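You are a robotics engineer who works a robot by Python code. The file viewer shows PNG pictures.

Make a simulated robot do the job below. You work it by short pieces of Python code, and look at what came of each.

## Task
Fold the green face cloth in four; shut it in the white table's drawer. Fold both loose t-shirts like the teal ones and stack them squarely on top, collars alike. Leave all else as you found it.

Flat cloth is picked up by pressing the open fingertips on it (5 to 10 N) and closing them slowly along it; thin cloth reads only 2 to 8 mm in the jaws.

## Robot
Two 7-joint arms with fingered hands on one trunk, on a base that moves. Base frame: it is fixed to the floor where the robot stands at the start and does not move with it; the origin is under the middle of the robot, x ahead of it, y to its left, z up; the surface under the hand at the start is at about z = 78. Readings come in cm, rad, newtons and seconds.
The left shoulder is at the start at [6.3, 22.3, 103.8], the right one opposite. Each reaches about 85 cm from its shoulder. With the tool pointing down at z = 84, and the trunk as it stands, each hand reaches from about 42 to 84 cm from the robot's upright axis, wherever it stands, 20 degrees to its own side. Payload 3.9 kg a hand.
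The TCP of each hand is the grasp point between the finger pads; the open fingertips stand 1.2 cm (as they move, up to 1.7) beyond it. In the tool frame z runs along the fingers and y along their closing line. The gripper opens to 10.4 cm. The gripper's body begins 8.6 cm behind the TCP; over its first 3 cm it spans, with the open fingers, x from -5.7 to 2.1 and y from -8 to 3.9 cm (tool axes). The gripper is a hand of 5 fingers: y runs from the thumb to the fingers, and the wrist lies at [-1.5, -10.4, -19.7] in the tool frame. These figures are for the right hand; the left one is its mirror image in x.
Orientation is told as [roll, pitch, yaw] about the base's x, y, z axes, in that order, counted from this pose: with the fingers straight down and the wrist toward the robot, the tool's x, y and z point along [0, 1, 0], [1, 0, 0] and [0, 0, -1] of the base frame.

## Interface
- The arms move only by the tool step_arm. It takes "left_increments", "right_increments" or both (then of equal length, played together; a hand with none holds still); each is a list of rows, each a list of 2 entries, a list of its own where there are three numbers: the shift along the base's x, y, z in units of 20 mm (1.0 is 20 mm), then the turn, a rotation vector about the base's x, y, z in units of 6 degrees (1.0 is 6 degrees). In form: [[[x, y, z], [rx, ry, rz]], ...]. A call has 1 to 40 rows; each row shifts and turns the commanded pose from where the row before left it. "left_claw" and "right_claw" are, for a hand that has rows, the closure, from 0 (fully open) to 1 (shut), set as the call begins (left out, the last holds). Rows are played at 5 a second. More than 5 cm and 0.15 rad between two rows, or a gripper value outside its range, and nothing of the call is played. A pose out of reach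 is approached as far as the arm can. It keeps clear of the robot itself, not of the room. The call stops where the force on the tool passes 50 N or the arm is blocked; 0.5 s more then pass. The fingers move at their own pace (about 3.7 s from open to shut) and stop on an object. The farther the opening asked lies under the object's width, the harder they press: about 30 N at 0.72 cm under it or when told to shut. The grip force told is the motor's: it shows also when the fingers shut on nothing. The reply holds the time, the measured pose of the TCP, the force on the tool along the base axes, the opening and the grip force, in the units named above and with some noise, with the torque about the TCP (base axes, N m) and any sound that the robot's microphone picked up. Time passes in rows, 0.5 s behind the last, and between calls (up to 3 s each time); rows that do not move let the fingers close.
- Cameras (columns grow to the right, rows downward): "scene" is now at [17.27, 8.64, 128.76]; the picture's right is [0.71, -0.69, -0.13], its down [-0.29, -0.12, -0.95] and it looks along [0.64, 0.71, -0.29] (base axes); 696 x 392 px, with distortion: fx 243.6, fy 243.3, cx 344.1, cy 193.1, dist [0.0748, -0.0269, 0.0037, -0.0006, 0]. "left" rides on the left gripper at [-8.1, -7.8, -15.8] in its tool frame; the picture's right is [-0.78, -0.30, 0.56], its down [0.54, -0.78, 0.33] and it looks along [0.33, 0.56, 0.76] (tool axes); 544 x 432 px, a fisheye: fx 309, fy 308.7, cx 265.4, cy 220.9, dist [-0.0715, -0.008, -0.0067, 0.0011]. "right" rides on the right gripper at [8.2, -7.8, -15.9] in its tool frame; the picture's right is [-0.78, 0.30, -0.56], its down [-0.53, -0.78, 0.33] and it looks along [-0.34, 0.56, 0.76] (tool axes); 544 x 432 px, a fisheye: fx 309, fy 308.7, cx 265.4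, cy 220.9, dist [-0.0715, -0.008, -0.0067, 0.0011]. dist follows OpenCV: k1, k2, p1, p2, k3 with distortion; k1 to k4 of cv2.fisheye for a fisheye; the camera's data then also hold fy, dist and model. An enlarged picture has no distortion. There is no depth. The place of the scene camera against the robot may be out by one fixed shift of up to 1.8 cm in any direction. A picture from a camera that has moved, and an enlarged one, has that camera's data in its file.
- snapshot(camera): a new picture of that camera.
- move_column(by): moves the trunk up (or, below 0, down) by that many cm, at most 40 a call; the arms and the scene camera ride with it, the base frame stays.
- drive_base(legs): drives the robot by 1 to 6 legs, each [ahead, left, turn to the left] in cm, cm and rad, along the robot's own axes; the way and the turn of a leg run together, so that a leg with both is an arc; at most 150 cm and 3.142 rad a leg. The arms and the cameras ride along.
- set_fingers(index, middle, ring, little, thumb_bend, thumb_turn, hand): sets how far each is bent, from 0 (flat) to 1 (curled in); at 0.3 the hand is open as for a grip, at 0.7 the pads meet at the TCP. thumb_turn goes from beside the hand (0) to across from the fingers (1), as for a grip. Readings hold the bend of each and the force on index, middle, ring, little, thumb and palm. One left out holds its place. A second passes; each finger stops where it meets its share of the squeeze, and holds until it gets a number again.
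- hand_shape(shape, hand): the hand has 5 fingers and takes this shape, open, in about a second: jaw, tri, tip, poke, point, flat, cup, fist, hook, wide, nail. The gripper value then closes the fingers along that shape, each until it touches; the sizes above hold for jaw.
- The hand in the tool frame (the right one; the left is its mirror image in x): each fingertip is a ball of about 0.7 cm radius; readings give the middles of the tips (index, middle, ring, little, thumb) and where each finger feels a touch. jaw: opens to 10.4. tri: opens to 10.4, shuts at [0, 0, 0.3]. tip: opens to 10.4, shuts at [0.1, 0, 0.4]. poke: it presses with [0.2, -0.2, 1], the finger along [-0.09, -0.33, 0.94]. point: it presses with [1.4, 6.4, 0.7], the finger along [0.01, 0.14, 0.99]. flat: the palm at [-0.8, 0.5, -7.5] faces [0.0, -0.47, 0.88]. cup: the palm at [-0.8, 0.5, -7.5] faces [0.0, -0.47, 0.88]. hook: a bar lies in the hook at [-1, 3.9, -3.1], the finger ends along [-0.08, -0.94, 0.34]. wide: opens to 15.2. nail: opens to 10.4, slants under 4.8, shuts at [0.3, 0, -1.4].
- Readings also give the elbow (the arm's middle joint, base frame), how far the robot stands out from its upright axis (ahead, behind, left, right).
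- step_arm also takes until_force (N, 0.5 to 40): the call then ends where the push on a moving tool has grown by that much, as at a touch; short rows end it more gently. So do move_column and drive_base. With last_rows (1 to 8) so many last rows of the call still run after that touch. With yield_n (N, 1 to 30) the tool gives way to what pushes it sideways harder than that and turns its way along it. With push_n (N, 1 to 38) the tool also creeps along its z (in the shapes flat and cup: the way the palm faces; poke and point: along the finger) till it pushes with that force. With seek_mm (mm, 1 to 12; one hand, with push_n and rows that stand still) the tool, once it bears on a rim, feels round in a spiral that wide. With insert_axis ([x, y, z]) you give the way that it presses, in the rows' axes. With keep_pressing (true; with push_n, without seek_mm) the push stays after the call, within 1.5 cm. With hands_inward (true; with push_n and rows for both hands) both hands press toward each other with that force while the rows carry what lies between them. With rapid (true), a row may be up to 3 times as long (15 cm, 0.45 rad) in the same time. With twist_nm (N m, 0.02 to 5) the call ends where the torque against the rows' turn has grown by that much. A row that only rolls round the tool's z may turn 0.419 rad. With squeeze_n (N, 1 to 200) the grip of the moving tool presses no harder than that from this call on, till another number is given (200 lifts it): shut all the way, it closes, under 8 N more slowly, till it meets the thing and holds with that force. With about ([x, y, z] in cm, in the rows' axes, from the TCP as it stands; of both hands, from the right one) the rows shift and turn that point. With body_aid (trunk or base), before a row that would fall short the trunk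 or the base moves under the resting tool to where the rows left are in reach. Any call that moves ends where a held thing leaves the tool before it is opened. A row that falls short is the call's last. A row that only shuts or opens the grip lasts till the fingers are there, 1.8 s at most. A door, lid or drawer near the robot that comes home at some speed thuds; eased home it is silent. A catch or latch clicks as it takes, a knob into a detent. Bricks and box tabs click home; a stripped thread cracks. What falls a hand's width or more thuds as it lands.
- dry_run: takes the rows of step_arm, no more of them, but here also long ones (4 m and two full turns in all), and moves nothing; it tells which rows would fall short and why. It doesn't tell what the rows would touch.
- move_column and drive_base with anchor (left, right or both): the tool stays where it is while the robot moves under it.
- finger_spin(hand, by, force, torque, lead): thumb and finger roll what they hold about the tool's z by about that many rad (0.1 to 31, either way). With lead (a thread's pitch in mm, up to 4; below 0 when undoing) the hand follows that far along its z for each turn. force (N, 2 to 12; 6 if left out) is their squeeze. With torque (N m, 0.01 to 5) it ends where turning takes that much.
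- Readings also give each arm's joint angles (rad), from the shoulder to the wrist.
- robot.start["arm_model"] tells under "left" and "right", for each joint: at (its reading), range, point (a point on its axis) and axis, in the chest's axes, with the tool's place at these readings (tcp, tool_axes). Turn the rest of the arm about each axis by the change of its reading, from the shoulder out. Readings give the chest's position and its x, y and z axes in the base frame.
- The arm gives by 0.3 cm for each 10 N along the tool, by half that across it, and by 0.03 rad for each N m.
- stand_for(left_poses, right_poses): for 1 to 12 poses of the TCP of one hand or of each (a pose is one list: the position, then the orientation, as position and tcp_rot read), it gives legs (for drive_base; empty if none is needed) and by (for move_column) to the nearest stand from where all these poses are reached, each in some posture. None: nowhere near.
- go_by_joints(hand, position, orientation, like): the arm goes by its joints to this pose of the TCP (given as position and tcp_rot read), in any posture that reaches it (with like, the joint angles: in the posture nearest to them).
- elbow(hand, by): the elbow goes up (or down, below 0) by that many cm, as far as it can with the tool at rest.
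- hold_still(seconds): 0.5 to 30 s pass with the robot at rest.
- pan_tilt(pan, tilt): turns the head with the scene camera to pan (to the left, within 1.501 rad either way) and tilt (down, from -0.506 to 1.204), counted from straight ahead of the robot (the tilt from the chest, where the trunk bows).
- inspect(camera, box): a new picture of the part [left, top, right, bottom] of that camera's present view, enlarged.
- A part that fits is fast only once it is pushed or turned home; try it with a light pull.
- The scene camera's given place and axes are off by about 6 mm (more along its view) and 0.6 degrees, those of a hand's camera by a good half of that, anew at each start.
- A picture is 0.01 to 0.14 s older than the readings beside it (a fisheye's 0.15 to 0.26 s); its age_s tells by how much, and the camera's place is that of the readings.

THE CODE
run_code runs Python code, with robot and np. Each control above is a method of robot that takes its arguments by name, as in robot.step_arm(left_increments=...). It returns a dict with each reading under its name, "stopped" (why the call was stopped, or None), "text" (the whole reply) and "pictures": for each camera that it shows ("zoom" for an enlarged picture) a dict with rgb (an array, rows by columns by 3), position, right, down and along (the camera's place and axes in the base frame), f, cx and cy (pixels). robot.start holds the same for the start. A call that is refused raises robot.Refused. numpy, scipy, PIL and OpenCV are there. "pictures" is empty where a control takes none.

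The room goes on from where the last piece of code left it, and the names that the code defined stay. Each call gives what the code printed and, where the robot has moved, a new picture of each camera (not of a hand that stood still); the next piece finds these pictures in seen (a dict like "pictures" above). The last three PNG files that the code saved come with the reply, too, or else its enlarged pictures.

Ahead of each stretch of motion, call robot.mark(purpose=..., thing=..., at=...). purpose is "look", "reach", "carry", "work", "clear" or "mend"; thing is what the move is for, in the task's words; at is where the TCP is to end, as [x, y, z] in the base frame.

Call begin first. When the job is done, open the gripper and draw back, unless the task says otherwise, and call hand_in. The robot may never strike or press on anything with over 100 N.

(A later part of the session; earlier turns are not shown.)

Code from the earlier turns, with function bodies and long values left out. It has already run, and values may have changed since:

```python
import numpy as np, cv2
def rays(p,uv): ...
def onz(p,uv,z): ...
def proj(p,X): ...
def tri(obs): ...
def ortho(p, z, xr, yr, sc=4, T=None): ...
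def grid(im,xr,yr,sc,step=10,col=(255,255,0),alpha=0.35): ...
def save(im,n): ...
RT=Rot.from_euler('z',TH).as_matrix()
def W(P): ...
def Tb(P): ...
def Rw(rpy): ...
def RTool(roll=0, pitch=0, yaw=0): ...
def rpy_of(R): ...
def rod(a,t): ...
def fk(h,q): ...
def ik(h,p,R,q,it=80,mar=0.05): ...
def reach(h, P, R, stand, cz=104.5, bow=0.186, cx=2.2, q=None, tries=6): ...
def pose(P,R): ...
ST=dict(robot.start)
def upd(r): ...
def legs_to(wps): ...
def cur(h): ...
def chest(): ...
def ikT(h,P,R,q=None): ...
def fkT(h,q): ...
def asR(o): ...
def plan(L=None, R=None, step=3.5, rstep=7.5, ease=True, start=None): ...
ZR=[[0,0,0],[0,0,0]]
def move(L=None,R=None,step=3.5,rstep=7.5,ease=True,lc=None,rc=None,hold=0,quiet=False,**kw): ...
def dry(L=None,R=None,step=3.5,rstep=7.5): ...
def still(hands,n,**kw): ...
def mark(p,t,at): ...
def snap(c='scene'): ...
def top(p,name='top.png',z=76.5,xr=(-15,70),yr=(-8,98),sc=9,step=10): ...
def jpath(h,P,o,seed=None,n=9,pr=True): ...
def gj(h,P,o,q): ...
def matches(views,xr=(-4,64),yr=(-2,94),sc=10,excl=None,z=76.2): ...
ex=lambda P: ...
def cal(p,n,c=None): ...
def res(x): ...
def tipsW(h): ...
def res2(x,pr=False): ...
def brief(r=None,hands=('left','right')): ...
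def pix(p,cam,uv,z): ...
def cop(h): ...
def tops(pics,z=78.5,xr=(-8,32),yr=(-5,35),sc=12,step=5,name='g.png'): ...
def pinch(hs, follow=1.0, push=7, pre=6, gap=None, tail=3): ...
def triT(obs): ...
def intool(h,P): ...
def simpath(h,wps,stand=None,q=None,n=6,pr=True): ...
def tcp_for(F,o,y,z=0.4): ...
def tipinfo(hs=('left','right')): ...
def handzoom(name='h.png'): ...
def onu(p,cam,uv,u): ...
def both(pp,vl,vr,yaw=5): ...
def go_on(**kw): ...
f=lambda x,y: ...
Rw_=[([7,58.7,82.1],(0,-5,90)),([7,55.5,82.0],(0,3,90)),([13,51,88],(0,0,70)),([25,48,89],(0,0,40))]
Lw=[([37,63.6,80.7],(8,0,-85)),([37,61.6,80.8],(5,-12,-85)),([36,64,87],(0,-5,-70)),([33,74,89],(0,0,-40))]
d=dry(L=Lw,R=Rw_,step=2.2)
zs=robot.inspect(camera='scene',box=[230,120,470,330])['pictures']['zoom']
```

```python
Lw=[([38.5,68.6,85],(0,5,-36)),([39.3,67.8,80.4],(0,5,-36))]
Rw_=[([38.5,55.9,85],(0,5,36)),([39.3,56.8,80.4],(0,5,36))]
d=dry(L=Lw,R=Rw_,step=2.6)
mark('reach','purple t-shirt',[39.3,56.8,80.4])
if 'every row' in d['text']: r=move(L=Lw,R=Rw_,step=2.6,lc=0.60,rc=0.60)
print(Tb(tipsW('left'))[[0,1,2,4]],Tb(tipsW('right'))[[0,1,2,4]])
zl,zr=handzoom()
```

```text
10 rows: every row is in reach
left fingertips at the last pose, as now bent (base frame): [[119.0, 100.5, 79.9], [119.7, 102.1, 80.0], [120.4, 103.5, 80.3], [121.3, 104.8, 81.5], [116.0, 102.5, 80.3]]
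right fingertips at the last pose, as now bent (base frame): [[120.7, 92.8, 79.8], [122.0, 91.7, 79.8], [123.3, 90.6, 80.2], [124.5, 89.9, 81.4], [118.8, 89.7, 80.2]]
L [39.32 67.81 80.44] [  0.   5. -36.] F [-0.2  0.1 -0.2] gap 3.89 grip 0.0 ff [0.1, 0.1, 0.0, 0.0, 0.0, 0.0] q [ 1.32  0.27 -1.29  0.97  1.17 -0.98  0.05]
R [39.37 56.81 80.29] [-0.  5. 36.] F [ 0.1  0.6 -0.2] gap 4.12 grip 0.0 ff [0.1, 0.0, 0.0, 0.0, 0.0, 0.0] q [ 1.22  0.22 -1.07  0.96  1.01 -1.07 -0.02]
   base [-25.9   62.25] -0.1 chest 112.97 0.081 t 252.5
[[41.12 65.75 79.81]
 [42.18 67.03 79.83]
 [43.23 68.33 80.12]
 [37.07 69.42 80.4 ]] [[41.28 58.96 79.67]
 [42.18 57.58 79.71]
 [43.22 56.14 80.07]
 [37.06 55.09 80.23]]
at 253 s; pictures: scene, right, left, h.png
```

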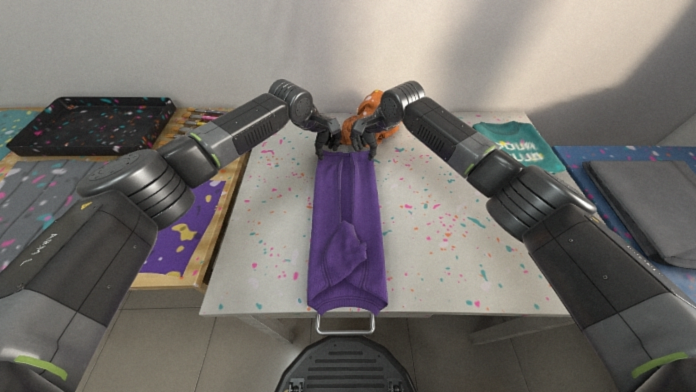

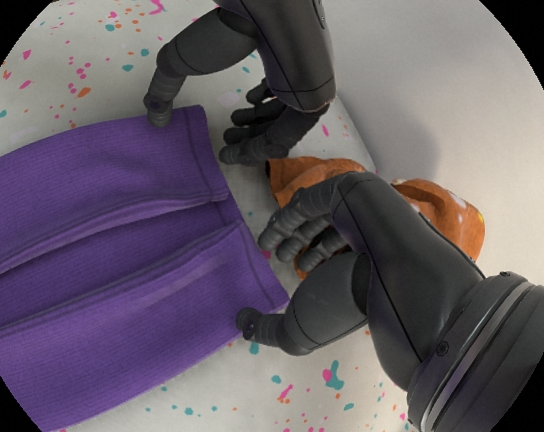

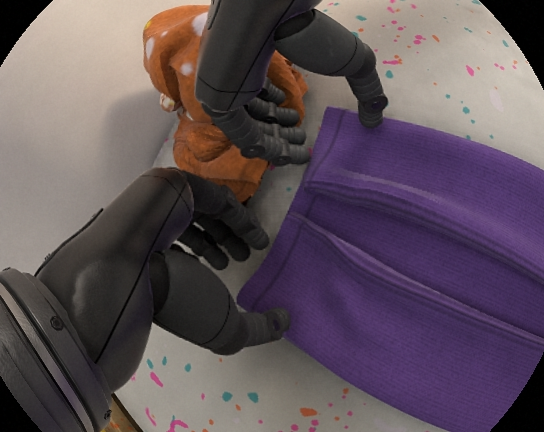

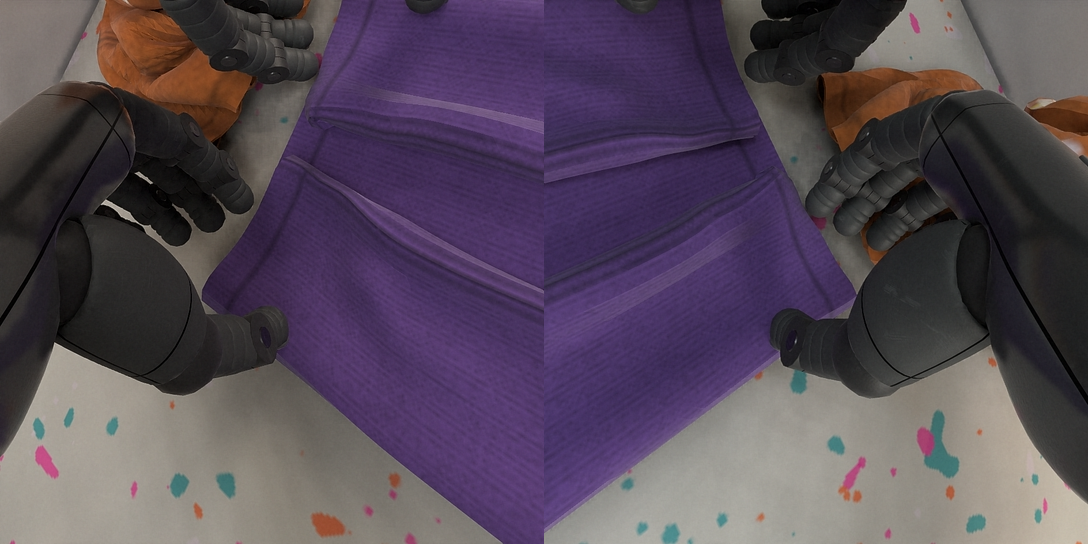

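```python
def pinchv(D,push=7,pre=5,tail=3):
    # press, then close while each TCP shifts by D[h] (table frame)
    hs=list(D)
    if pre:
        r=upd(robot.step_arm(**{h+'_increments':[ZR]*pre for h in hs},push_n=push))
        print('pressed',[(h,Tb(ST[h+'_position']),cop(h)) for h in hs])
    rows={}; g=max(ST[h+'_finger_gap'] for h in hs); n=int(np.ceil((g-0.6)/0.56))
    for h in hs:
        d=RT@np.array(D[h],float)/n
        rows[h+'_increments']=[[list(map(float,d/2)),[0,0,0]]]*n+[ZR]*tail; rows[h+'_claw']=1.0
    r=upd(robot.step_arm(**rows,push_n=push)); brief(r,hs); tipinfo(hs); return r
r=move(L=[([39.3,67.8,79.6],None)],R=[([39.3,56.8,79.6],None)],step=0.9,ease=False,quiet=True)
r=pinchv({'left':[-1.5,0,0],'right':[-1.5,0,0]},pre=4)
zl,zr=handzoom()
```

```text
pressed [('left', array([39.3 , 67.72, 79.3 ]), array([-0.95,  3.26, -6.44])), ('right', array([39.32, 56.94, 79.51]), array([-0.11,  1.82, -8.31]))]
left_mean force [0.59, -0.37, 7.3]
left_touch [None, [0.85, 0.35, 1.42], None, None, None]
right_mean force [0.95, 0.95, 7.26]
L [37.71 67.62 79.28] [  0.   5. -36.] F [-1.5 -0.9  7.6] gap 0.0 grip 30.5 ff [0.0, 3.0, 0.0, 0.0, 0.1, 0.0] q [ 1.28  0.3  -1.3   1.05  1.13 -0.97  0.1 ]
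R [37.74 56.9  79.44] [-0.  5. 36.] F [0.5 0.7 6.6] gap 0.0 grip 30.0 ff [0.0, 0.0, 0.0, 0.0, 0.0, 0.0] q [ 1.18  0.26 -1.07  1.05  0.98 -1.07  0.03]
   base [-25.91  62.26] -0.1 chest 112.97 0.079 t 258.0
left tips [[-0.62, 0.92, 0.57], [1.21, 0.57, 0.6], [0.16, -0.89, 0.47]] thumb-idx/mid [1.97 1.8 ]
right tips [[0.53, 0.36, 0.5], [-0.99, 0.44, 0.5], [-0.01, -1.05, 0.42]] thumb-idx/mid [1.51 1.79]
at 258 s; pictures: scene, right, left, h.png
```

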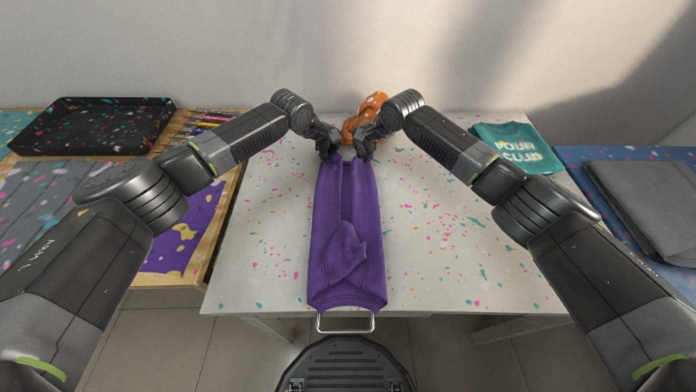

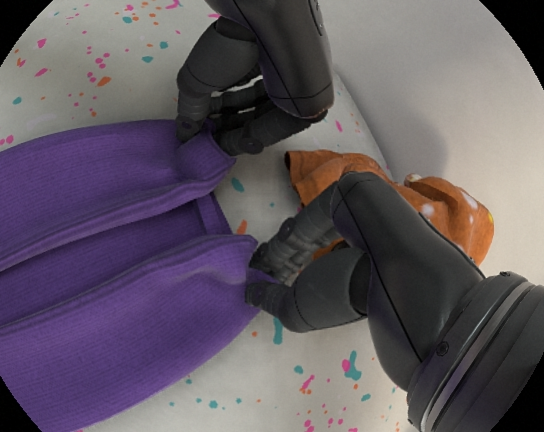

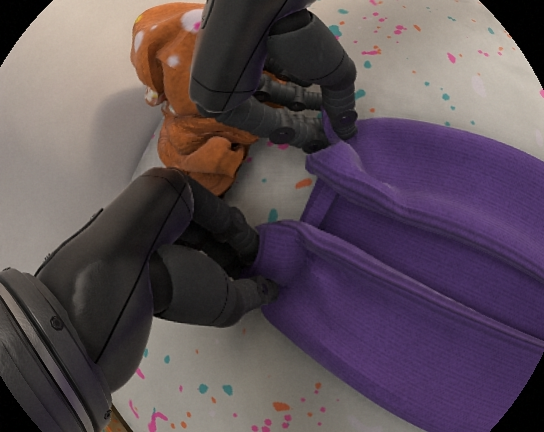

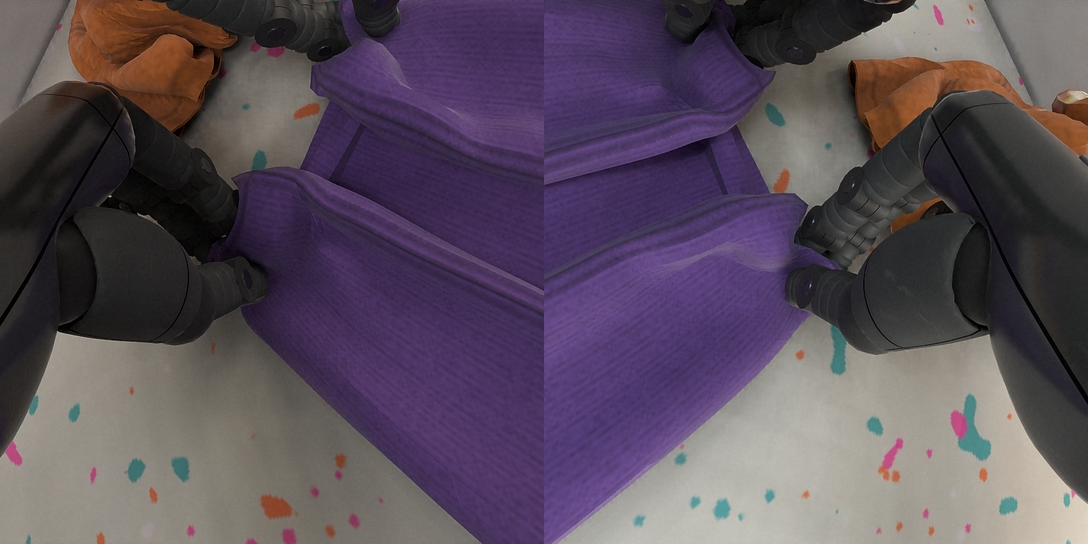

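```python
mark('work','purple t-shirt',[1.5,56.7,82.6])
r=move(L=[([36.5,67.7,83],(0,0,-36)),([29,67.8,91],(0,-15,-36))],R=[([36.5,56.8,83],(0,0,36)),([29,56.7,91],(0,-15,36))],step=2.0)
tipinfo()
if not r['stopped']:
    r=upd(robot.drive_base(legs=legs_to([(-42,62.25,0)]))); brief(r)
if not r['stopped']:
    Lw=[([6,67.9,88],(0,-28,-33)),([1.8,68,83],(0,-35,-30))]; Rw_=[([6,56.6,88],(0,-28,33)),([1.8,56.5,83],(0,-35,30))]
    d=dry(L=Lw,R=Rw_,step=1.8)
    if 'every row' in d['text']: r=move(L=Lw,R=Rw_,step=1.8)
zs=robot.inspect(camera='scene',box=[270,130,430,280])['pictures']['zoom']
```

```text
L [29.01 67.96 90.55] [ -1. -15. -35.] F [-0.  -0.5 -0.3] gap 0.0 grip 29.9 ff [0.0, 0.1, 0.0, 0.0, 0.1, 0.0] q [ 1.21  0.67 -1.19  1.86  0.83 -0.96  0.58]
R [28.98 56.62 90.61] [ -0. -14.  36.] F [ 0.   1.5 -0.4] gap 0.0 grip 30.5 ff [0.0, 0.1, 0.0, 0.1, 0.0, 0.1] q [ 1.03  0.59 -0.94  1.86  0.78 -1.1   0.42]
   base [-25.91  62.26] -0.1 chest 112.93 0.08 t 260.7
left tips [[-0.74, 0.73, 0.53], [1.32, 0.45, 0.6], [0.02, -0.43, 0.27]] thumb-idx/mid [1.41 1.6 ]
right tips [[0.71, 0.5, 0.5], [-0.99, 0.64, 0.57], [-0.06, -1.01, 0.35]] thumb-idx/mid [1.7  1.91]
L [13.17 68.08 90.49] [ -1. -15. -35.] F [ 0.  -0.7 -0.3] gap 0.0 grip 29.8 ff [0.1, 0.0, 0.0, 0.0, 0.1, 0.0] q [ 1.21  0.67 -1.19  1.86  0.83 -0.96  0.58]
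R [13.15 56.76 90.56] [ -0. -14.  36.] F [-0.5  1.2 -0.5] gap 0.0 grip 29.6 ff [0.0, 0.0, 0.0, 0.0, 0.1, 0.0] q [ 1.03  0.59 -0.94  1.86  0.78 -1.1   0.42]
   base [-41.72  62.43] 0.2 chest 112.93 0.081 t 263.0
9 rows: every row is in reach
left fingertips at the last pose, as now bent (base frame): [[81.6, 93.2, 83.1], [82.0, 95.2, 82.8], [81.7, 96.8, 83.0], [81.6, 98.3, 84.1], [80.7, 94.2, 82.5]]
right fingertips at the last pose, as now bent (base frame): [[83.3, 83.9, 82.9], [84.6, 82.7, 82.9], [85.2, 80.8, 83.0], [85.7, 79.3, 84.2], [82.8, 82.5, 82.2]]
L [ 1.85 67.99 83.01] [ -0. -35. -30.] F [ 0.2 -0.6 -0.3] gap 0.0 grip 29.9 ff [0.0, 0.0, 0.0, 0.0, 0.0, 0.0] q [ 0.55  0.8  -1.09  2.24 -0.22 -0.8   1.08]
R [ 1.82 56.46 83.02] [ -0. -35.  30.] F [-0.3  1.8 -0.4] gap 0.0 grip 29.4 ff [0.0, 0.0, 0.0, 0.1, 0.1, 0.1] q [ 0.33  0.7  -0.83  2.24 -0.09 -0.75  0.78]
   base [-41.72  62.43] 0.2 chest 112.9 0.079 t 266.0
at 266 s; pictures: scene, right, left, 331_zoom.png
```

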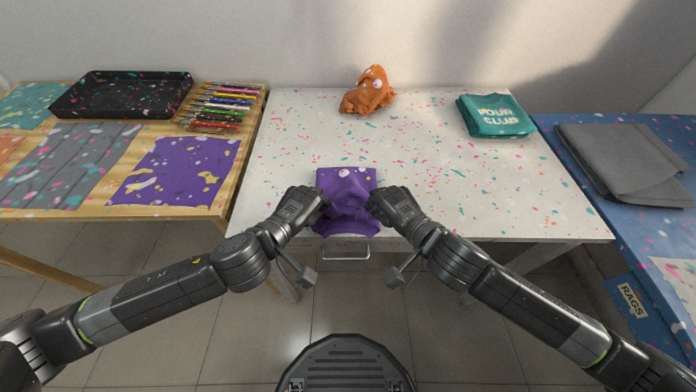

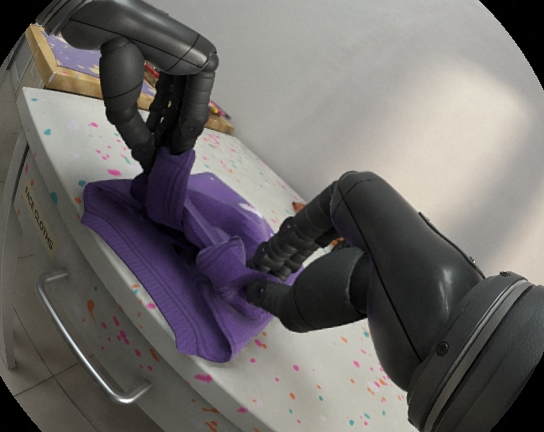

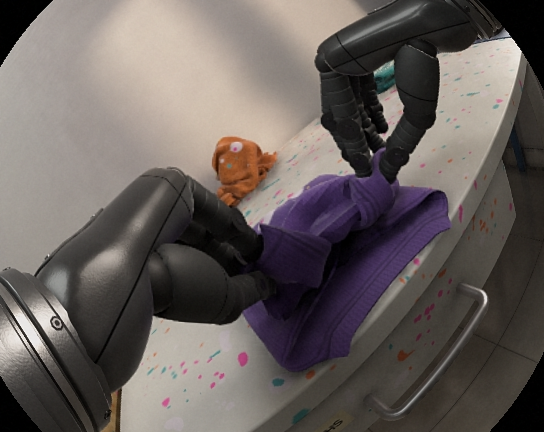

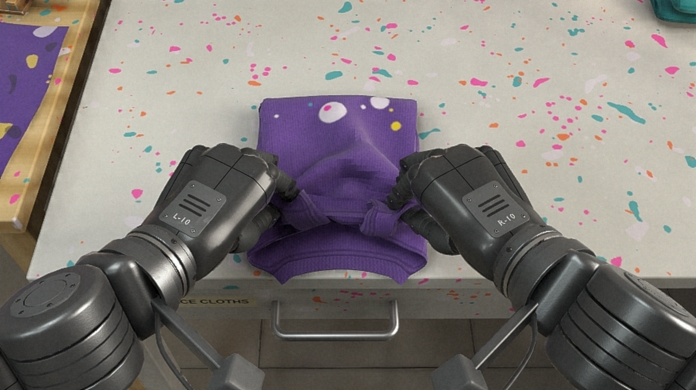

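```python
tops([('scene',zs)],z=79.5,xr=(-10,28),yr=(46,78),sc=18,step=5)
print(triT([('scene',zs,(332,112)),('right',seen['right'],(253,208))]))
```

```text
(array([13.53, 62.83, 82.13]), array([1., 1.]))
at 266 s; pictures: g.png
```

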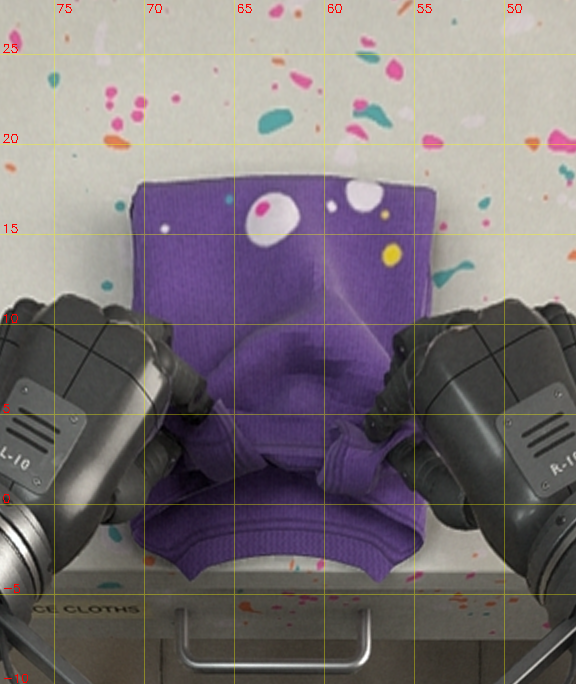

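```python
mark('clear','purple t-shirt',[-2,53,88])
r=move(L=[([1.0,68.2,82.6],(0,-28,-28))],R=[([1.0,56.3,82.6],(0,-28,28))],step=0.25,ease=False,lc=0.78,rc=0.78,quiet=True)
Lw=[([-2,68.6,81.4],(0,-12,-27)),([-5.3,69,81.0],(0,-10,-27)),([-4.5,71,86],(0,-12,-28)),([5,75,90],(0,-5,-35))]
Rw_=[([-2,55.9,81.4],(0,-12,27)),([-5.3,55.5,81.0],(0,-10,27)),([-4.5,53.5,86],(0,-12,28)),([5,49.5,90],(0,-5,35))]
d=dry(L=Lw,R=Rw_,step=2.0)
if 'every row' in d['text']: r=go_on(L=Lw,R=Rw_,step=2.0)
zs=robot.inspect(camera='scene',box=[280,140,420,270])['pictures']['zoom']
```

```text
14 rows: every row is in reach
left fingertips at the last pose, as now bent (base frame): [[84.1, 100.4, 89.8], [84.7, 101.9, 89.8], [85.3, 103.4, 90.2], [86.0, 104.8, 91.4], [80.7, 102.4, 89.5]]
right fingertips at the last pose, as now bent (base frame): [[88.7, 78.5, 89.8], [90.0, 77.4, 89.8], [91.1, 76.1, 90.1], [92.3, 75.1, 91.4], [86.8, 75.5, 89.7]]
STOPPED: stopped in row 7 (right hand): the held thing left the tool; the commanded pose is now the measured one
stopped in row 7 (right hand) the held thing left the tool; the commanded pose is now the measured one
L [-5.11 69.91 83.01] [  0. -11. -27.] F [ 0.1  0.1 -0.2] gap 2.35 grip 0.3 ff [0.0, 0.0, 0.0, 0.1, 0.0, 0.1] q [ 0.74  0.79 -1.15  2.43  0.28 -1.32  0.94]
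R [-5.   54.66 83.02] [ -0. -11.  28.] F [ 0.1  0.6 -0.5] gap 2.21 grip 0.0 ff [0.0, 0.1, 0.0, 0.1, 0.0, 0.1] q [ 0.5   0.69 -0.89  2.43  0.28 -1.37  0.72]
   base [-41.72  62.43] 0.2 chest 112.99 0.078 t 269.2
L [ 5.   74.96 90.01] [ -0.  -5. -35.] F [-0.1  0.2 -0.1] gap 2.35 grip 0.1 ff [0.0, 0.0, 0.1, 0.1, 0.0, 0.0] q [ 1.05  0.85 -0.98  2.11  0.95 -1.21  0.51]
R [ 5.03 49.51 89.94] [ 0. -5. 35.] F [ 0.   0.5 -0.3] gap 2.25 grip 0.1 ff [0.0, 0.1, 0.0, 0.0, 0.0, 0.0] q [ 0.85  0.74 -0.71  2.11  0.9  -1.36  0.37]
   base [-41.72  62.43] 0.2 chest 112.99 0.079 t 272.1
at 272 s; pictures: scene, right, left, 337_zoom.png
```

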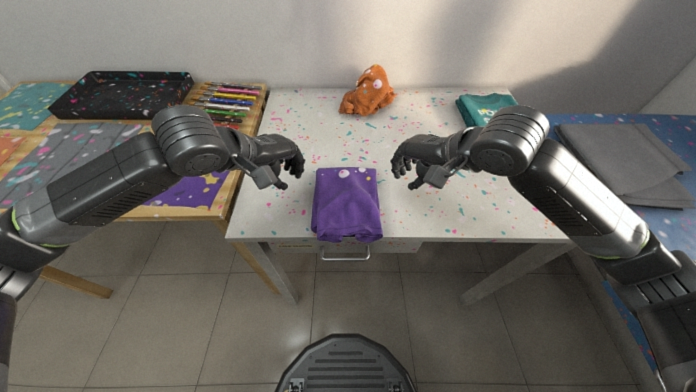

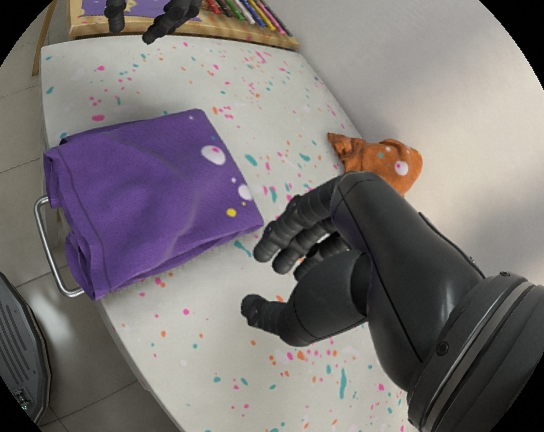

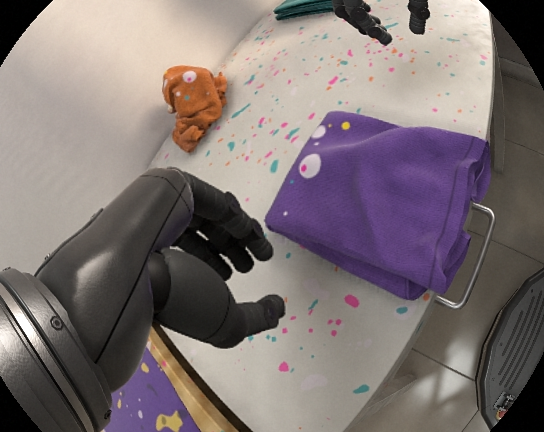

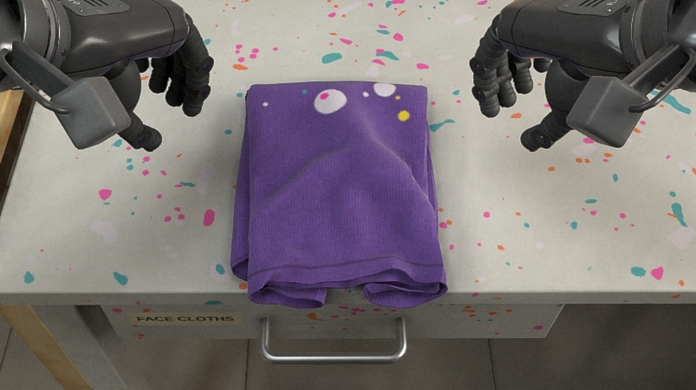

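```python
print('fold R',triT([('scene',zs,(428,88)),('right',seen['right'],(263,222)),('left',seen['left'],(329,112))]))
print('fold L',triT([('scene',zs,(247,88)),('right',seen['right'],(201,109)),('left',seen['left'],(266,222))]))
print('hem R',triT([('scene',zs,(446,288)),('right',seen['right'],(95,298)),('left',seen['left'],(487,142))]))
print('hem L',triT([('scene',zs,(249,296)),('right',seen['right'],(46,153)),('left',seen['left'],(441,293))]))
print('dot',triT([('scene',zs,(330,102)),('right',seen['right'],(213,155)),('left',seen['left'],(310,166))]))
tops([('scene',zs),('right',seen['right']),('left',seen['left'])],z=80,xr=(-10,26),yr=(47,77),sc=15,step=5)
```

```text
fold R (array([17.49, 53.92, 79.42]), array([3.3, 1.7, 0.9]))
fold L (array([16.95, 70.55, 80.1 ]), array([1.2, 2. , 1.3]))
hem R (array([-3.55, 54.15, 79.87]), array([1.1, 0.7, 0.4]))
hem L (array([-3.59, 69.43, 78.95]), array([2.6, 2.3, 1.1]))
dot (array([14.26, 63.  , 81.13]), array([1.4, 0.8, 0.6]))
at 272 s; pictures: g.png
```

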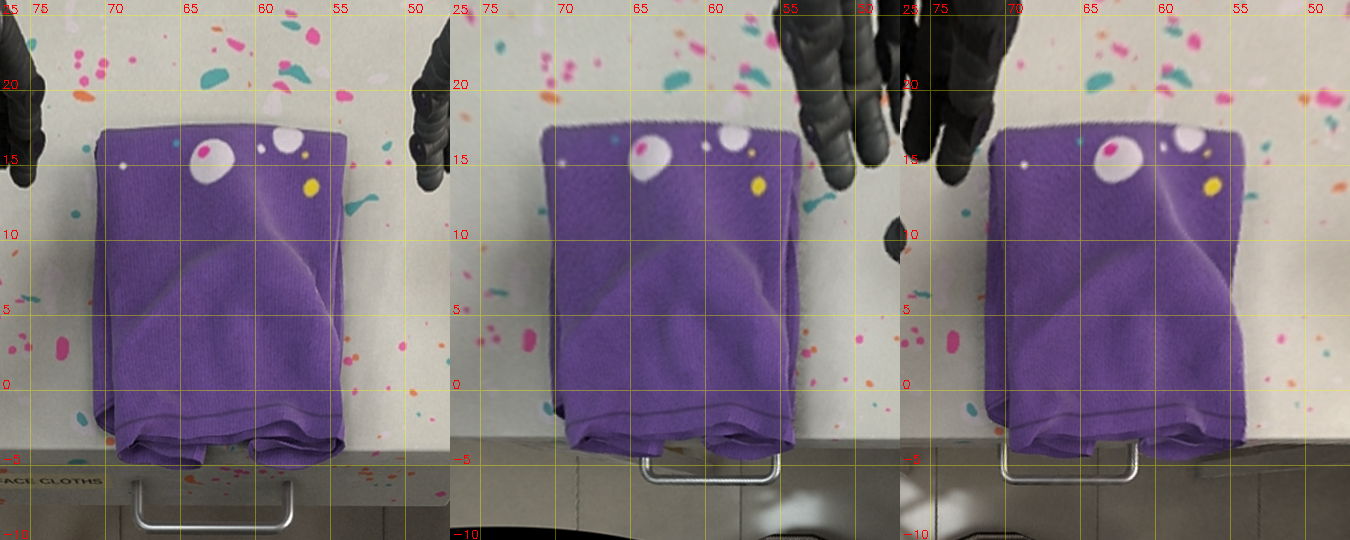

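```python
oL=(-13,8,-16); oR=(13,8,16)
Lw=[([13.5,69.5,87],(-8,5,-22)),([16.0,67.8,82.2],oL),([16.0,67.8,80.2],oL)]
Rw_=[([13.5,55,87],(8,5,22)),([16.0,56.7,82.2],oR),([16.0,56.7,80.2],oR)]
d=dry(L=Lw,R=Rw_,step=2.2)
mark('reach','purple t-shirt',[16,56.7,80.2])
if 'every row' in d['text']: r=move(L=Lw,R=Rw_,step=2.2,lc=0.55,rc=0.55)
print(Tb(tipsW('left'))[[0,1,2,4]],Tb(tipsW('right'))[[0,1,2,4]])
zl,zr=handzoom()
```

```text
10 rows: every row is in reach
left fingertips at the last pose, as now bent (base frame): [[96.5, 96.2, 79.7], [96.6, 97.8, 79.3], [96.7, 99.5, 79.3], [97.2, 101.2, 80.1], [92.8, 97.0, 80.2]]
right fingertips at the last pose, as now bent (base frame): [[98.3, 87.5, 79.8], [99.1, 86.0, 79.4], [100.0, 84.5, 79.4], [101.0, 83.1, 80.2], [95.4, 85.2, 80.2]]
L [15.93 67.76 80.13] [-13.   8. -16.] F [ 0.1 -0.   0.1] gap 4.54 grip 0.1 ff [0.0, 0.1, 0.1, 0.0, 0.0, 0.0] q [ 1.08  0.41 -1.05  1.4   0.91 -1.18  0.63]
R [15.94 56.67 80.22] [13.  8. 16.] F [-0.1 -0.2 -0.3] gap 4.58 grip 0.1 ff [0.1, 0.0, 0.0, 0.0, 0.1, 0.1] q [ 0.95  0.33 -0.8   1.41  0.77 -1.3   0.51]
   base [-41.72  62.43] 0.2 chest 112.97 0.08 t 274.6
[[18.49 66.4  79.45]
 [19.11 67.91 79.09]
 [19.57 69.43 79.1 ]
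 [13.04 68.6  80.28]] [[18.58 58.18 79.62]
 [19.03 56.51 79.09]
 [19.59 54.96 79.16]
 [12.91 55.95 80.3 ]]
at 275 s; pictures: scene, right, left, h.png
```

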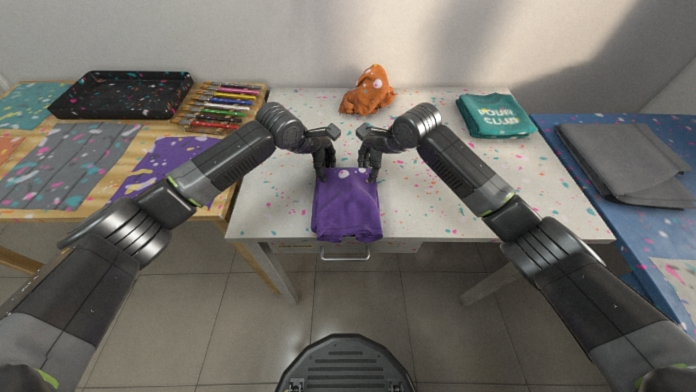

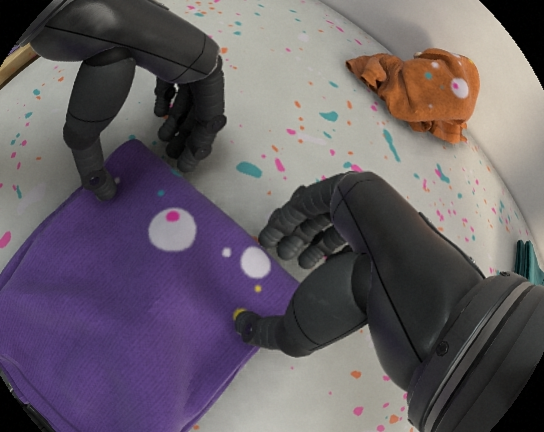

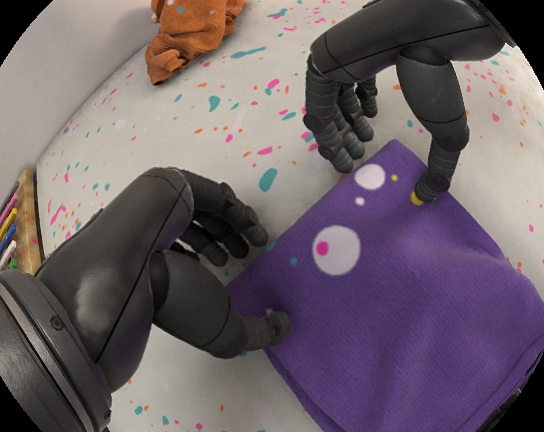

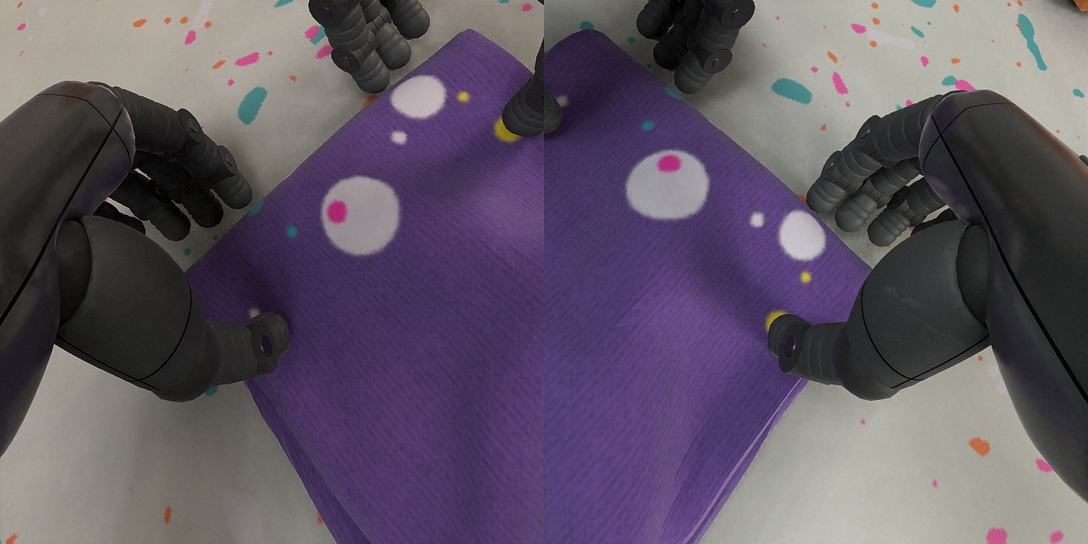

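```python
oL=(-11,5,-16); oR=(11,5,16)
r=move(L=[([16.0,67.8,79.7],oL)],R=[([16.0,56.7,79.7],oR)],step=0.5,rstep=3,ease=False,quiet=True)
r=pinchv({'left':[-1.9,0.2,0],'right':[-1.9,-0.2,0]},push=6,pre=4)
zl,zr=handzoom()
```

```text
pressed [('left', array([15.98, 67.82, 79.57]), array([ 0.31,  0.22, -4.9 ])), ('right', array([16.04, 56.78, 79.63]), array([-1.61,  1.88, -5.46]))]
left_mean force [1.95, -0.88, 6.3]
right_mean force [0.99, 1.55, 5.99]
L [14.1  67.88 79.63] [-11.   5. -16.] F [ 0.9 -1.1  4.7] gap 0.0 grip 30.1 ff [0.1, 0.0, 0.1, 0.0, 0.0, 0.0] q [ 1.03  0.46 -1.06  1.53  0.81 -1.17  0.71]
R [14.03 56.68 79.7 ] [11.  5. 16.] F [0.4 0.4 5.7] gap 0.0 grip 29.8 ff [0.0, 0.0, 0.0, 0.0, 0.1, 0.0] q [ 0.89  0.37 -0.82  1.54  0.69 -1.29  0.57]
   base [-41.72  62.43] 0.2 chest 112.96 0.079 t 279.4
left tips [[-0.61, 0.5, 0.51], [0.65, 0.41, 0.41], [-0.12, -1.24, 0.29]] thumb-idx/mid [1.82 1.82]
right tips [[0.66, 0.55, 0.49], [-0.59, 0.4, 0.52], [0.07, -1.24, 0.4]] thumb-idx/mid [1.89 1.77]
at 280 s; pictures: scene, right, left, h.png
```

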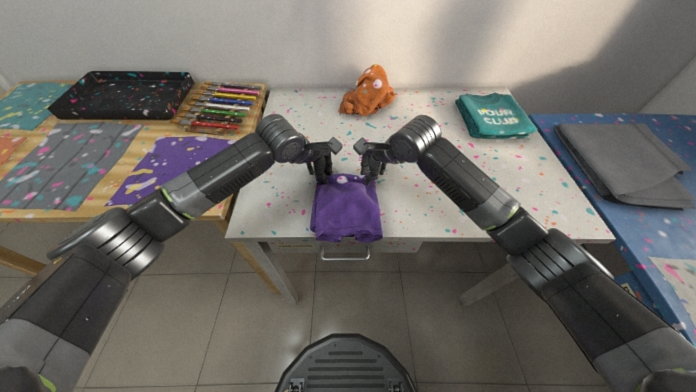

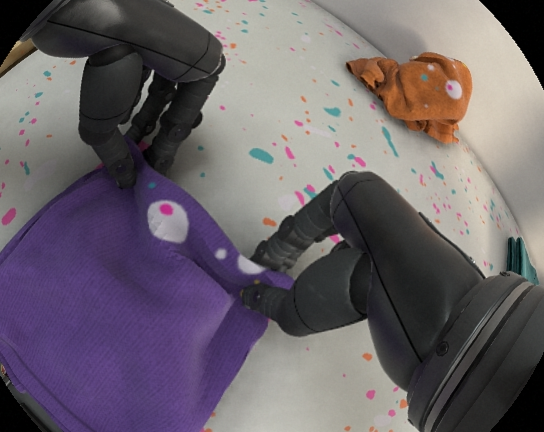

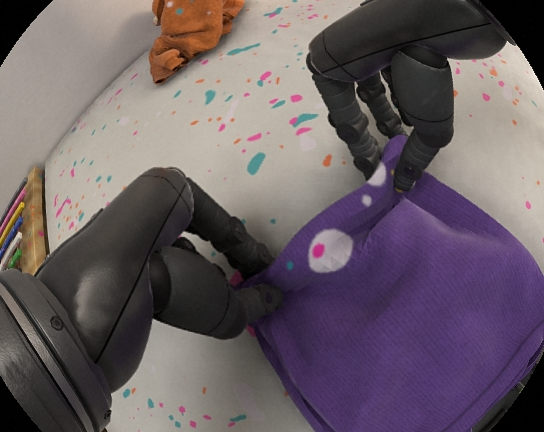

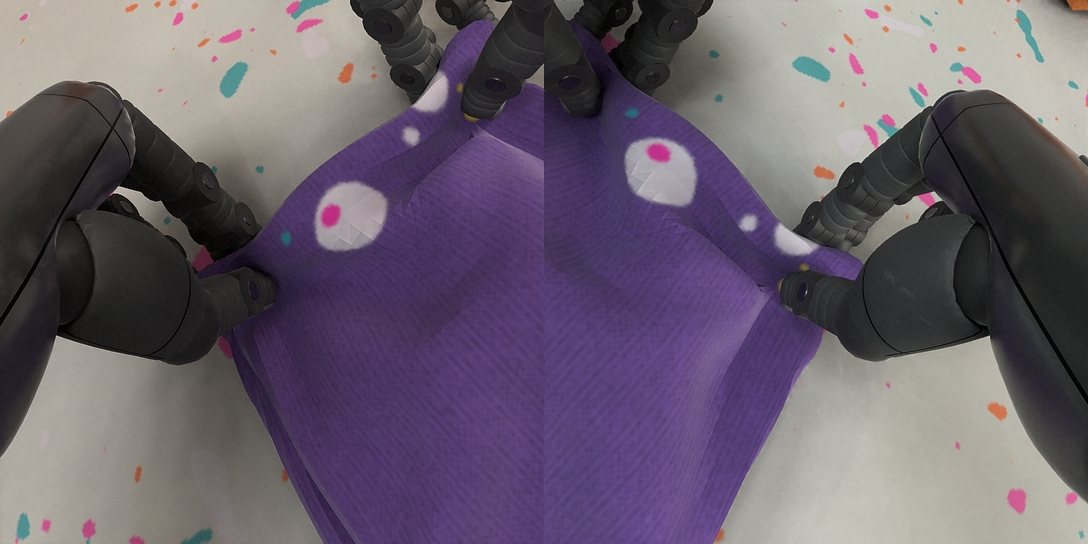

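```python
Lw=[([13.5,67.8,86],(-9,0,-18)),([13,67.8,106],(-6,-15,-22))]; Rw_=[([13.5,56.7,86],(9,0,18)),([13,56.7,106],(6,-15,22))]
d=dry(L=Lw,R=Rw_,step=2.2)
mark('carry','purple t-shirt',[13,56.7,106])
if 'every row' in d['text']: r=move(L=Lw,R=Rw_,step=2.2)
tipinfo()
zs=robot.inspect(camera='scene',box=[260,50,440,230])['pictures']['zoom']
```

```text
14 rows: every row is in reach
left fingertips at the last pose, as now bent (base frame): [[92.3, 95.6, 105.4], [92.4, 96.9, 105.4], [92.5, 99.0, 105.4], [92.5, 100.7, 106.5], [90.6, 96.5, 105.1]]
right fingertips at the last pose, as now bent (base frame): [[94.4, 86.4, 105.4], [95.0, 85.3, 105.2], [95.9, 83.2, 105.3], [96.5, 81.8, 106.4], [93.2, 84.9, 105.0]]
L [ 12.92  67.88 105.64] [ -6. -15. -22.] F [ 0.2 -0.9 -0.7] gap 0.0 grip 29.9 ff [0.1, 0.0, 0.0, 0.1, 0.0, 0.0] q [ 1.35  0.53 -0.88  1.88  0.9  -1.42  0.73]
R [ 13.01  56.65 105.54] [  6. -15.  22.] F [ 0.1  2.2 -0.5] gap 0.0 grip 29.7 ff [0.0, 0.0, 0.1, 0.0, 0.0, 0.0] q [ 1.21  0.42 -0.67  1.89  0.78 -1.55  0.6 ]
   base [-41.72  62.43] 0.2 chest 113.02 0.08 t 283.4
left tips [[-0.61, 0.5, 0.51], [0.62, 0.38, 0.49], [-0.12, -1.24, 0.29]] thumb-idx/mid [1.82 1.79]
right tips [[0.68, 0.54, 0.52], [-0.57, 0.58, 0.45], [0.15, -1.2, 0.26]] thumb-idx/mid [1.84 1.93]
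at 284 s; pictures: scene, right, left, 352_zoom.png
```

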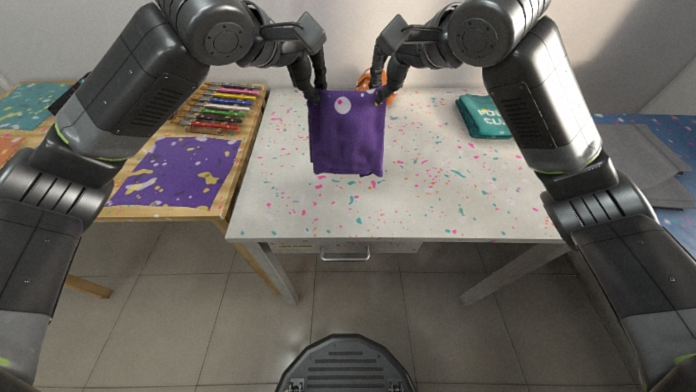

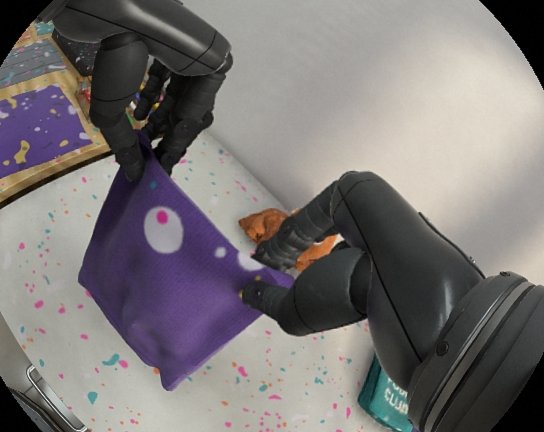

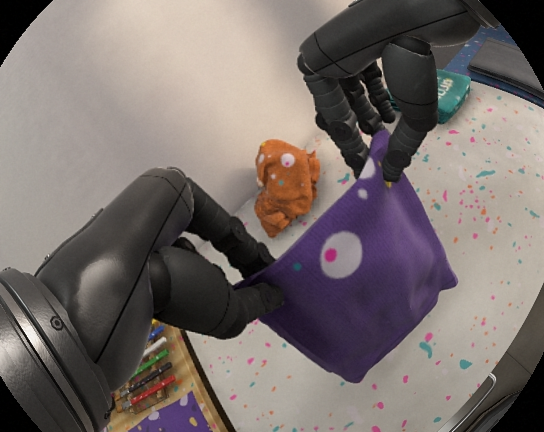

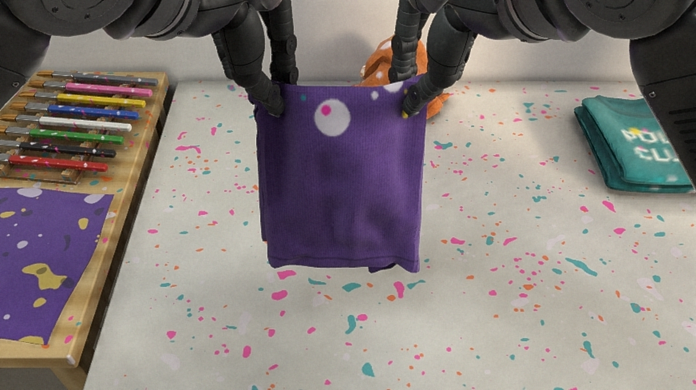

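```python
mark('carry','purple t-shirt',[51,8.3,104.5])
r=upd(robot.drive_base(legs=legs_to([(-28,34.5,0)]))); brief(r)
def pair(u,v,z,pitch,sp=11.1,rot=2.5,yaw=20,roll=6):
    c,s=np.cos(np.radians(rot)),np.sin(np.radians(rot)); b=np.array([-s,c,0])*sp/2; P=np.array([u,v,z],float)
    return (P+b,(-roll,pitch,-yaw+rot)),(P-b,(roll,pitch,yaw+rot))
def pairs(lst,**kw):
    a=[pair(*x,**kw) for x in lst]; return dict(L=[x[0] for x in a],R=[x[1] for x in a])
w=pairs([(40,20,106,-28),(50.5,13.9,104.5,-38)])
w2=pairs([(40,20,106,-28),(50.5,13.9,104.5,-38),(50,13.9,101.5,-40),(32.5,13.1,83.8,-45),(27,13,83.8,-45)])
d=dry(**w2,step=3)
if 'every row' in d['text'] and not r['stopped']: r=move(**w,step=2.2)
r=upd(robot.pan_tilt(pan=-0.25,tilt=0.65))
zs=robot.inspect(camera='scene',box=[270,80,440,240])['pictures']['zoom']
```

```text
L [ 26.32  39.39 105.64] [ -6. -15. -22.] F [-0.  -1.  -0.6] gap 0.0 grip 30.0 ff [0.0, 0.1, 0.0, 0.0, 0.0, 0.1] q [ 1.35  0.53 -0.88  1.88  0.9  -1.42  0.73]
R [ 26.34  28.2  105.59] [  6. -15.  22.] F [-0.2  2.1 -0.4] gap 0.0 grip 30.2 ff [0.1, 0.0, 0.1, 0.0, 0.1, 0.0] q [ 1.21  0.41 -0.67  1.89  0.79 -1.55  0.6 ]
   base [-28.18  33.87] -0.3 chest 113.03 0.08 t 286.6
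23 rows: every row is in reach
left fingertips at the last pose, as now bent (base frame): [[116.3, 50.3, 83.9], [116.4, 51.5, 83.7], [116.3, 53.6, 83.6], [115.6, 55.4, 84.4], [115.0, 50.9, 82.8]]
right fingertips at the last pose, as now bent (base frame): [[118.6, 41.3, 83.9], [119.4, 40.3, 83.8], [120.3, 38.1, 83.5], [120.5, 36.5, 84.4], [117.8, 40.1, 82.8]]
L [ 50.32  19.24 104.44] [ -6. -38. -18.] F [-0.   0.3 -0.8] gap 0.0 grip 30.1 ff [0.1, 0.0, 0.0, 0.0, 0.0, 0.0] q [ 1.63 -0.37 -1.2   0.18  0.76 -0.34  0.54]
R [ 50.74   8.34 104.48] [  6. -38.  23.] F [-0.4  1.4 -0.8] gap 0.0 grip 30.0 ff [0.0, 0.0, 0.0, 0.0, 0.0, 0.0] q [ 1.32  0.4  -0.4   0.76  1.26 -0.8  -0.62]
   base [-28.18  33.87] -0.3 chest 113.02 0.081 t 291.7
at 293 s; pictures: scene, right, left, 358_zoom.png
```

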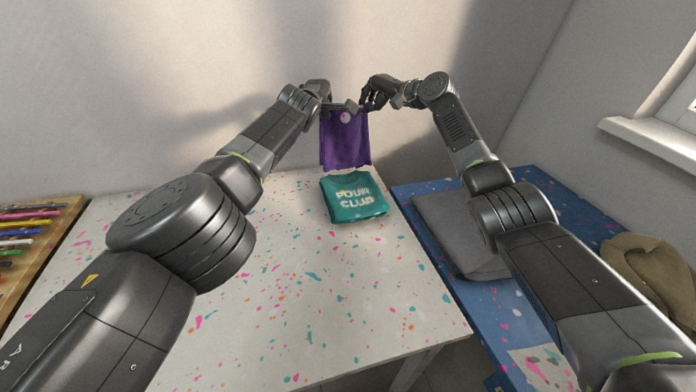

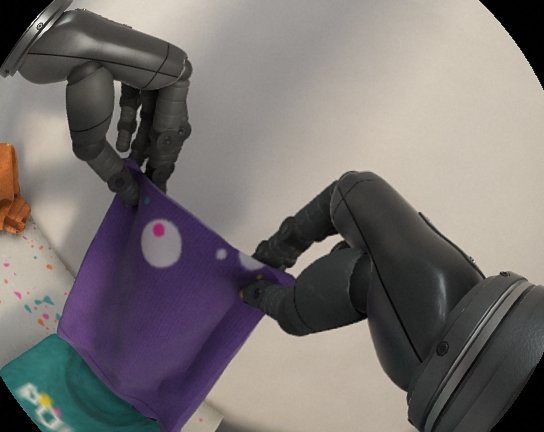

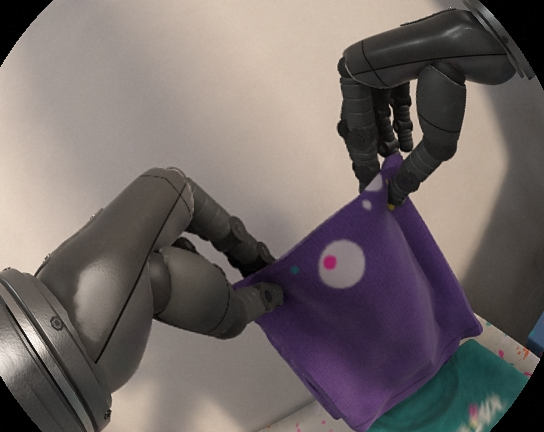

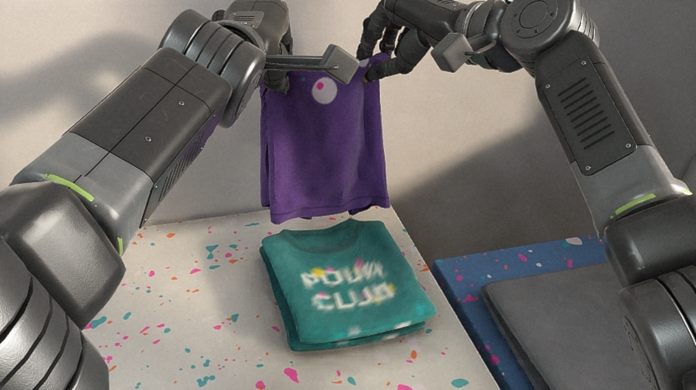

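```python
print('hem L',triT([('scene',zs,(272,222)),('right',seen['right'],(58,334)),('left',seen['left'],(358,432))]))
print('hem R',triT([('scene',zs,(389,205)),('left',seen['left'],(482,332))]))
print('teal',pix(zs,'scene',[[262,243],[382,222],[436,310],[301,341]],81.4))
```

```text
hem L (array([47.95, 21.2 , 85.4 ]), array([1.7, 4.1, 3.9]))
hem R (array([46.77,  5.85, 86.51]), array([2.9, 4. ]))
teal [[49.22 22.5  81.4 ]
 [49.88  4.9  81.4 ]
 [31.46  4.37 81.4 ]
 [30.55 21.47 81.4 ]]
at 293 s; pictures: none, as the robot has not moved
```

```python
mark('carry','purple t-shirt',[33,7.6,84.3])
r=upd(robot.drive_base(legs=legs_to([(-23.6,34.2,0)]))); brief(r)
w=pairs([(54.6,13.9,101.3,-42),(51.8,13.8,98.5,-44),(44,13.5,91.5,-48)])
d=dry(**w,step=1.6)
if 'every row' in d['text'] and not r['stopped']: r=move(**w,step=1.6)
zs=robot.inspect(camera='scene',box=[280,120,440,260])['pictures']['zoom']
```

```text
L [ 55.01  19.85 104.5 ] [ -6. -38. -17.] F [ 0.1 -0.1 -0.8] gap 0.0 grip 30.1 ff [0.1, 0.1, 0.0, 0.0, 0.0, 0.1] q [ 1.63 -0.37 -1.2   0.18  0.75 -0.34  0.54]
R [ 55.4    8.95 104.61] [  6. -38.  23.] F [-0.7  1.2 -0.4] gap 0.0 grip 30.1 ff [0.2, 0.1, 0.1, 0.0, 0.0, 0.0] q [ 1.32  0.4  -0.4   0.77  1.26 -0.8  -0.61]
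   base [-23.4   34.42] -0.1 chest 113.02 0.08 t 294.7
13 rows: every row is in reach
left fingertips at the last pose, as now bent (base frame): [[132.5, 54.6, 91.6], [132.7, 55.8, 91.5], [132.5, 57.9, 91.3], [131.8, 59.7, 92.1], [131.3, 55.1, 90.4]]
right fingertips at the last pose, as now bent (base frame): [[135.3, 45.4, 91.7], [136.1, 44.4, 91.4], [136.9, 42.2, 91.2], [137.1, 40.5, 92.0], [134.5, 44.2, 90.4]]
L [43.51 19.34 91.5 ] [ -6. -48. -17.] F [-0.  -0.6 -0.7] gap 0.0 grip 30.0 ff [0.0, 0.0, 0.1, 0.1, 0.0, 0.0] q [ 1.24  0.04 -1.46  1.19 -0.37 -0.76  1.66]
R [44.33  8.01 91.44] [  6. -48.  23.] F [-0.7  2.2 -0.1] gap 0.0 grip 30.2 ff [0.0, 0.0, 0.0, 0.0, 0.0, 0.0] q [ 0.64  0.54 -0.19  1.38  1.43 -0.56 -0.74]
   base [-23.41  34.42] -0.1 chest 112.96 0.08 t 298.8
at 299 s; pictures: scene, right, left, 363_zoom.png
```

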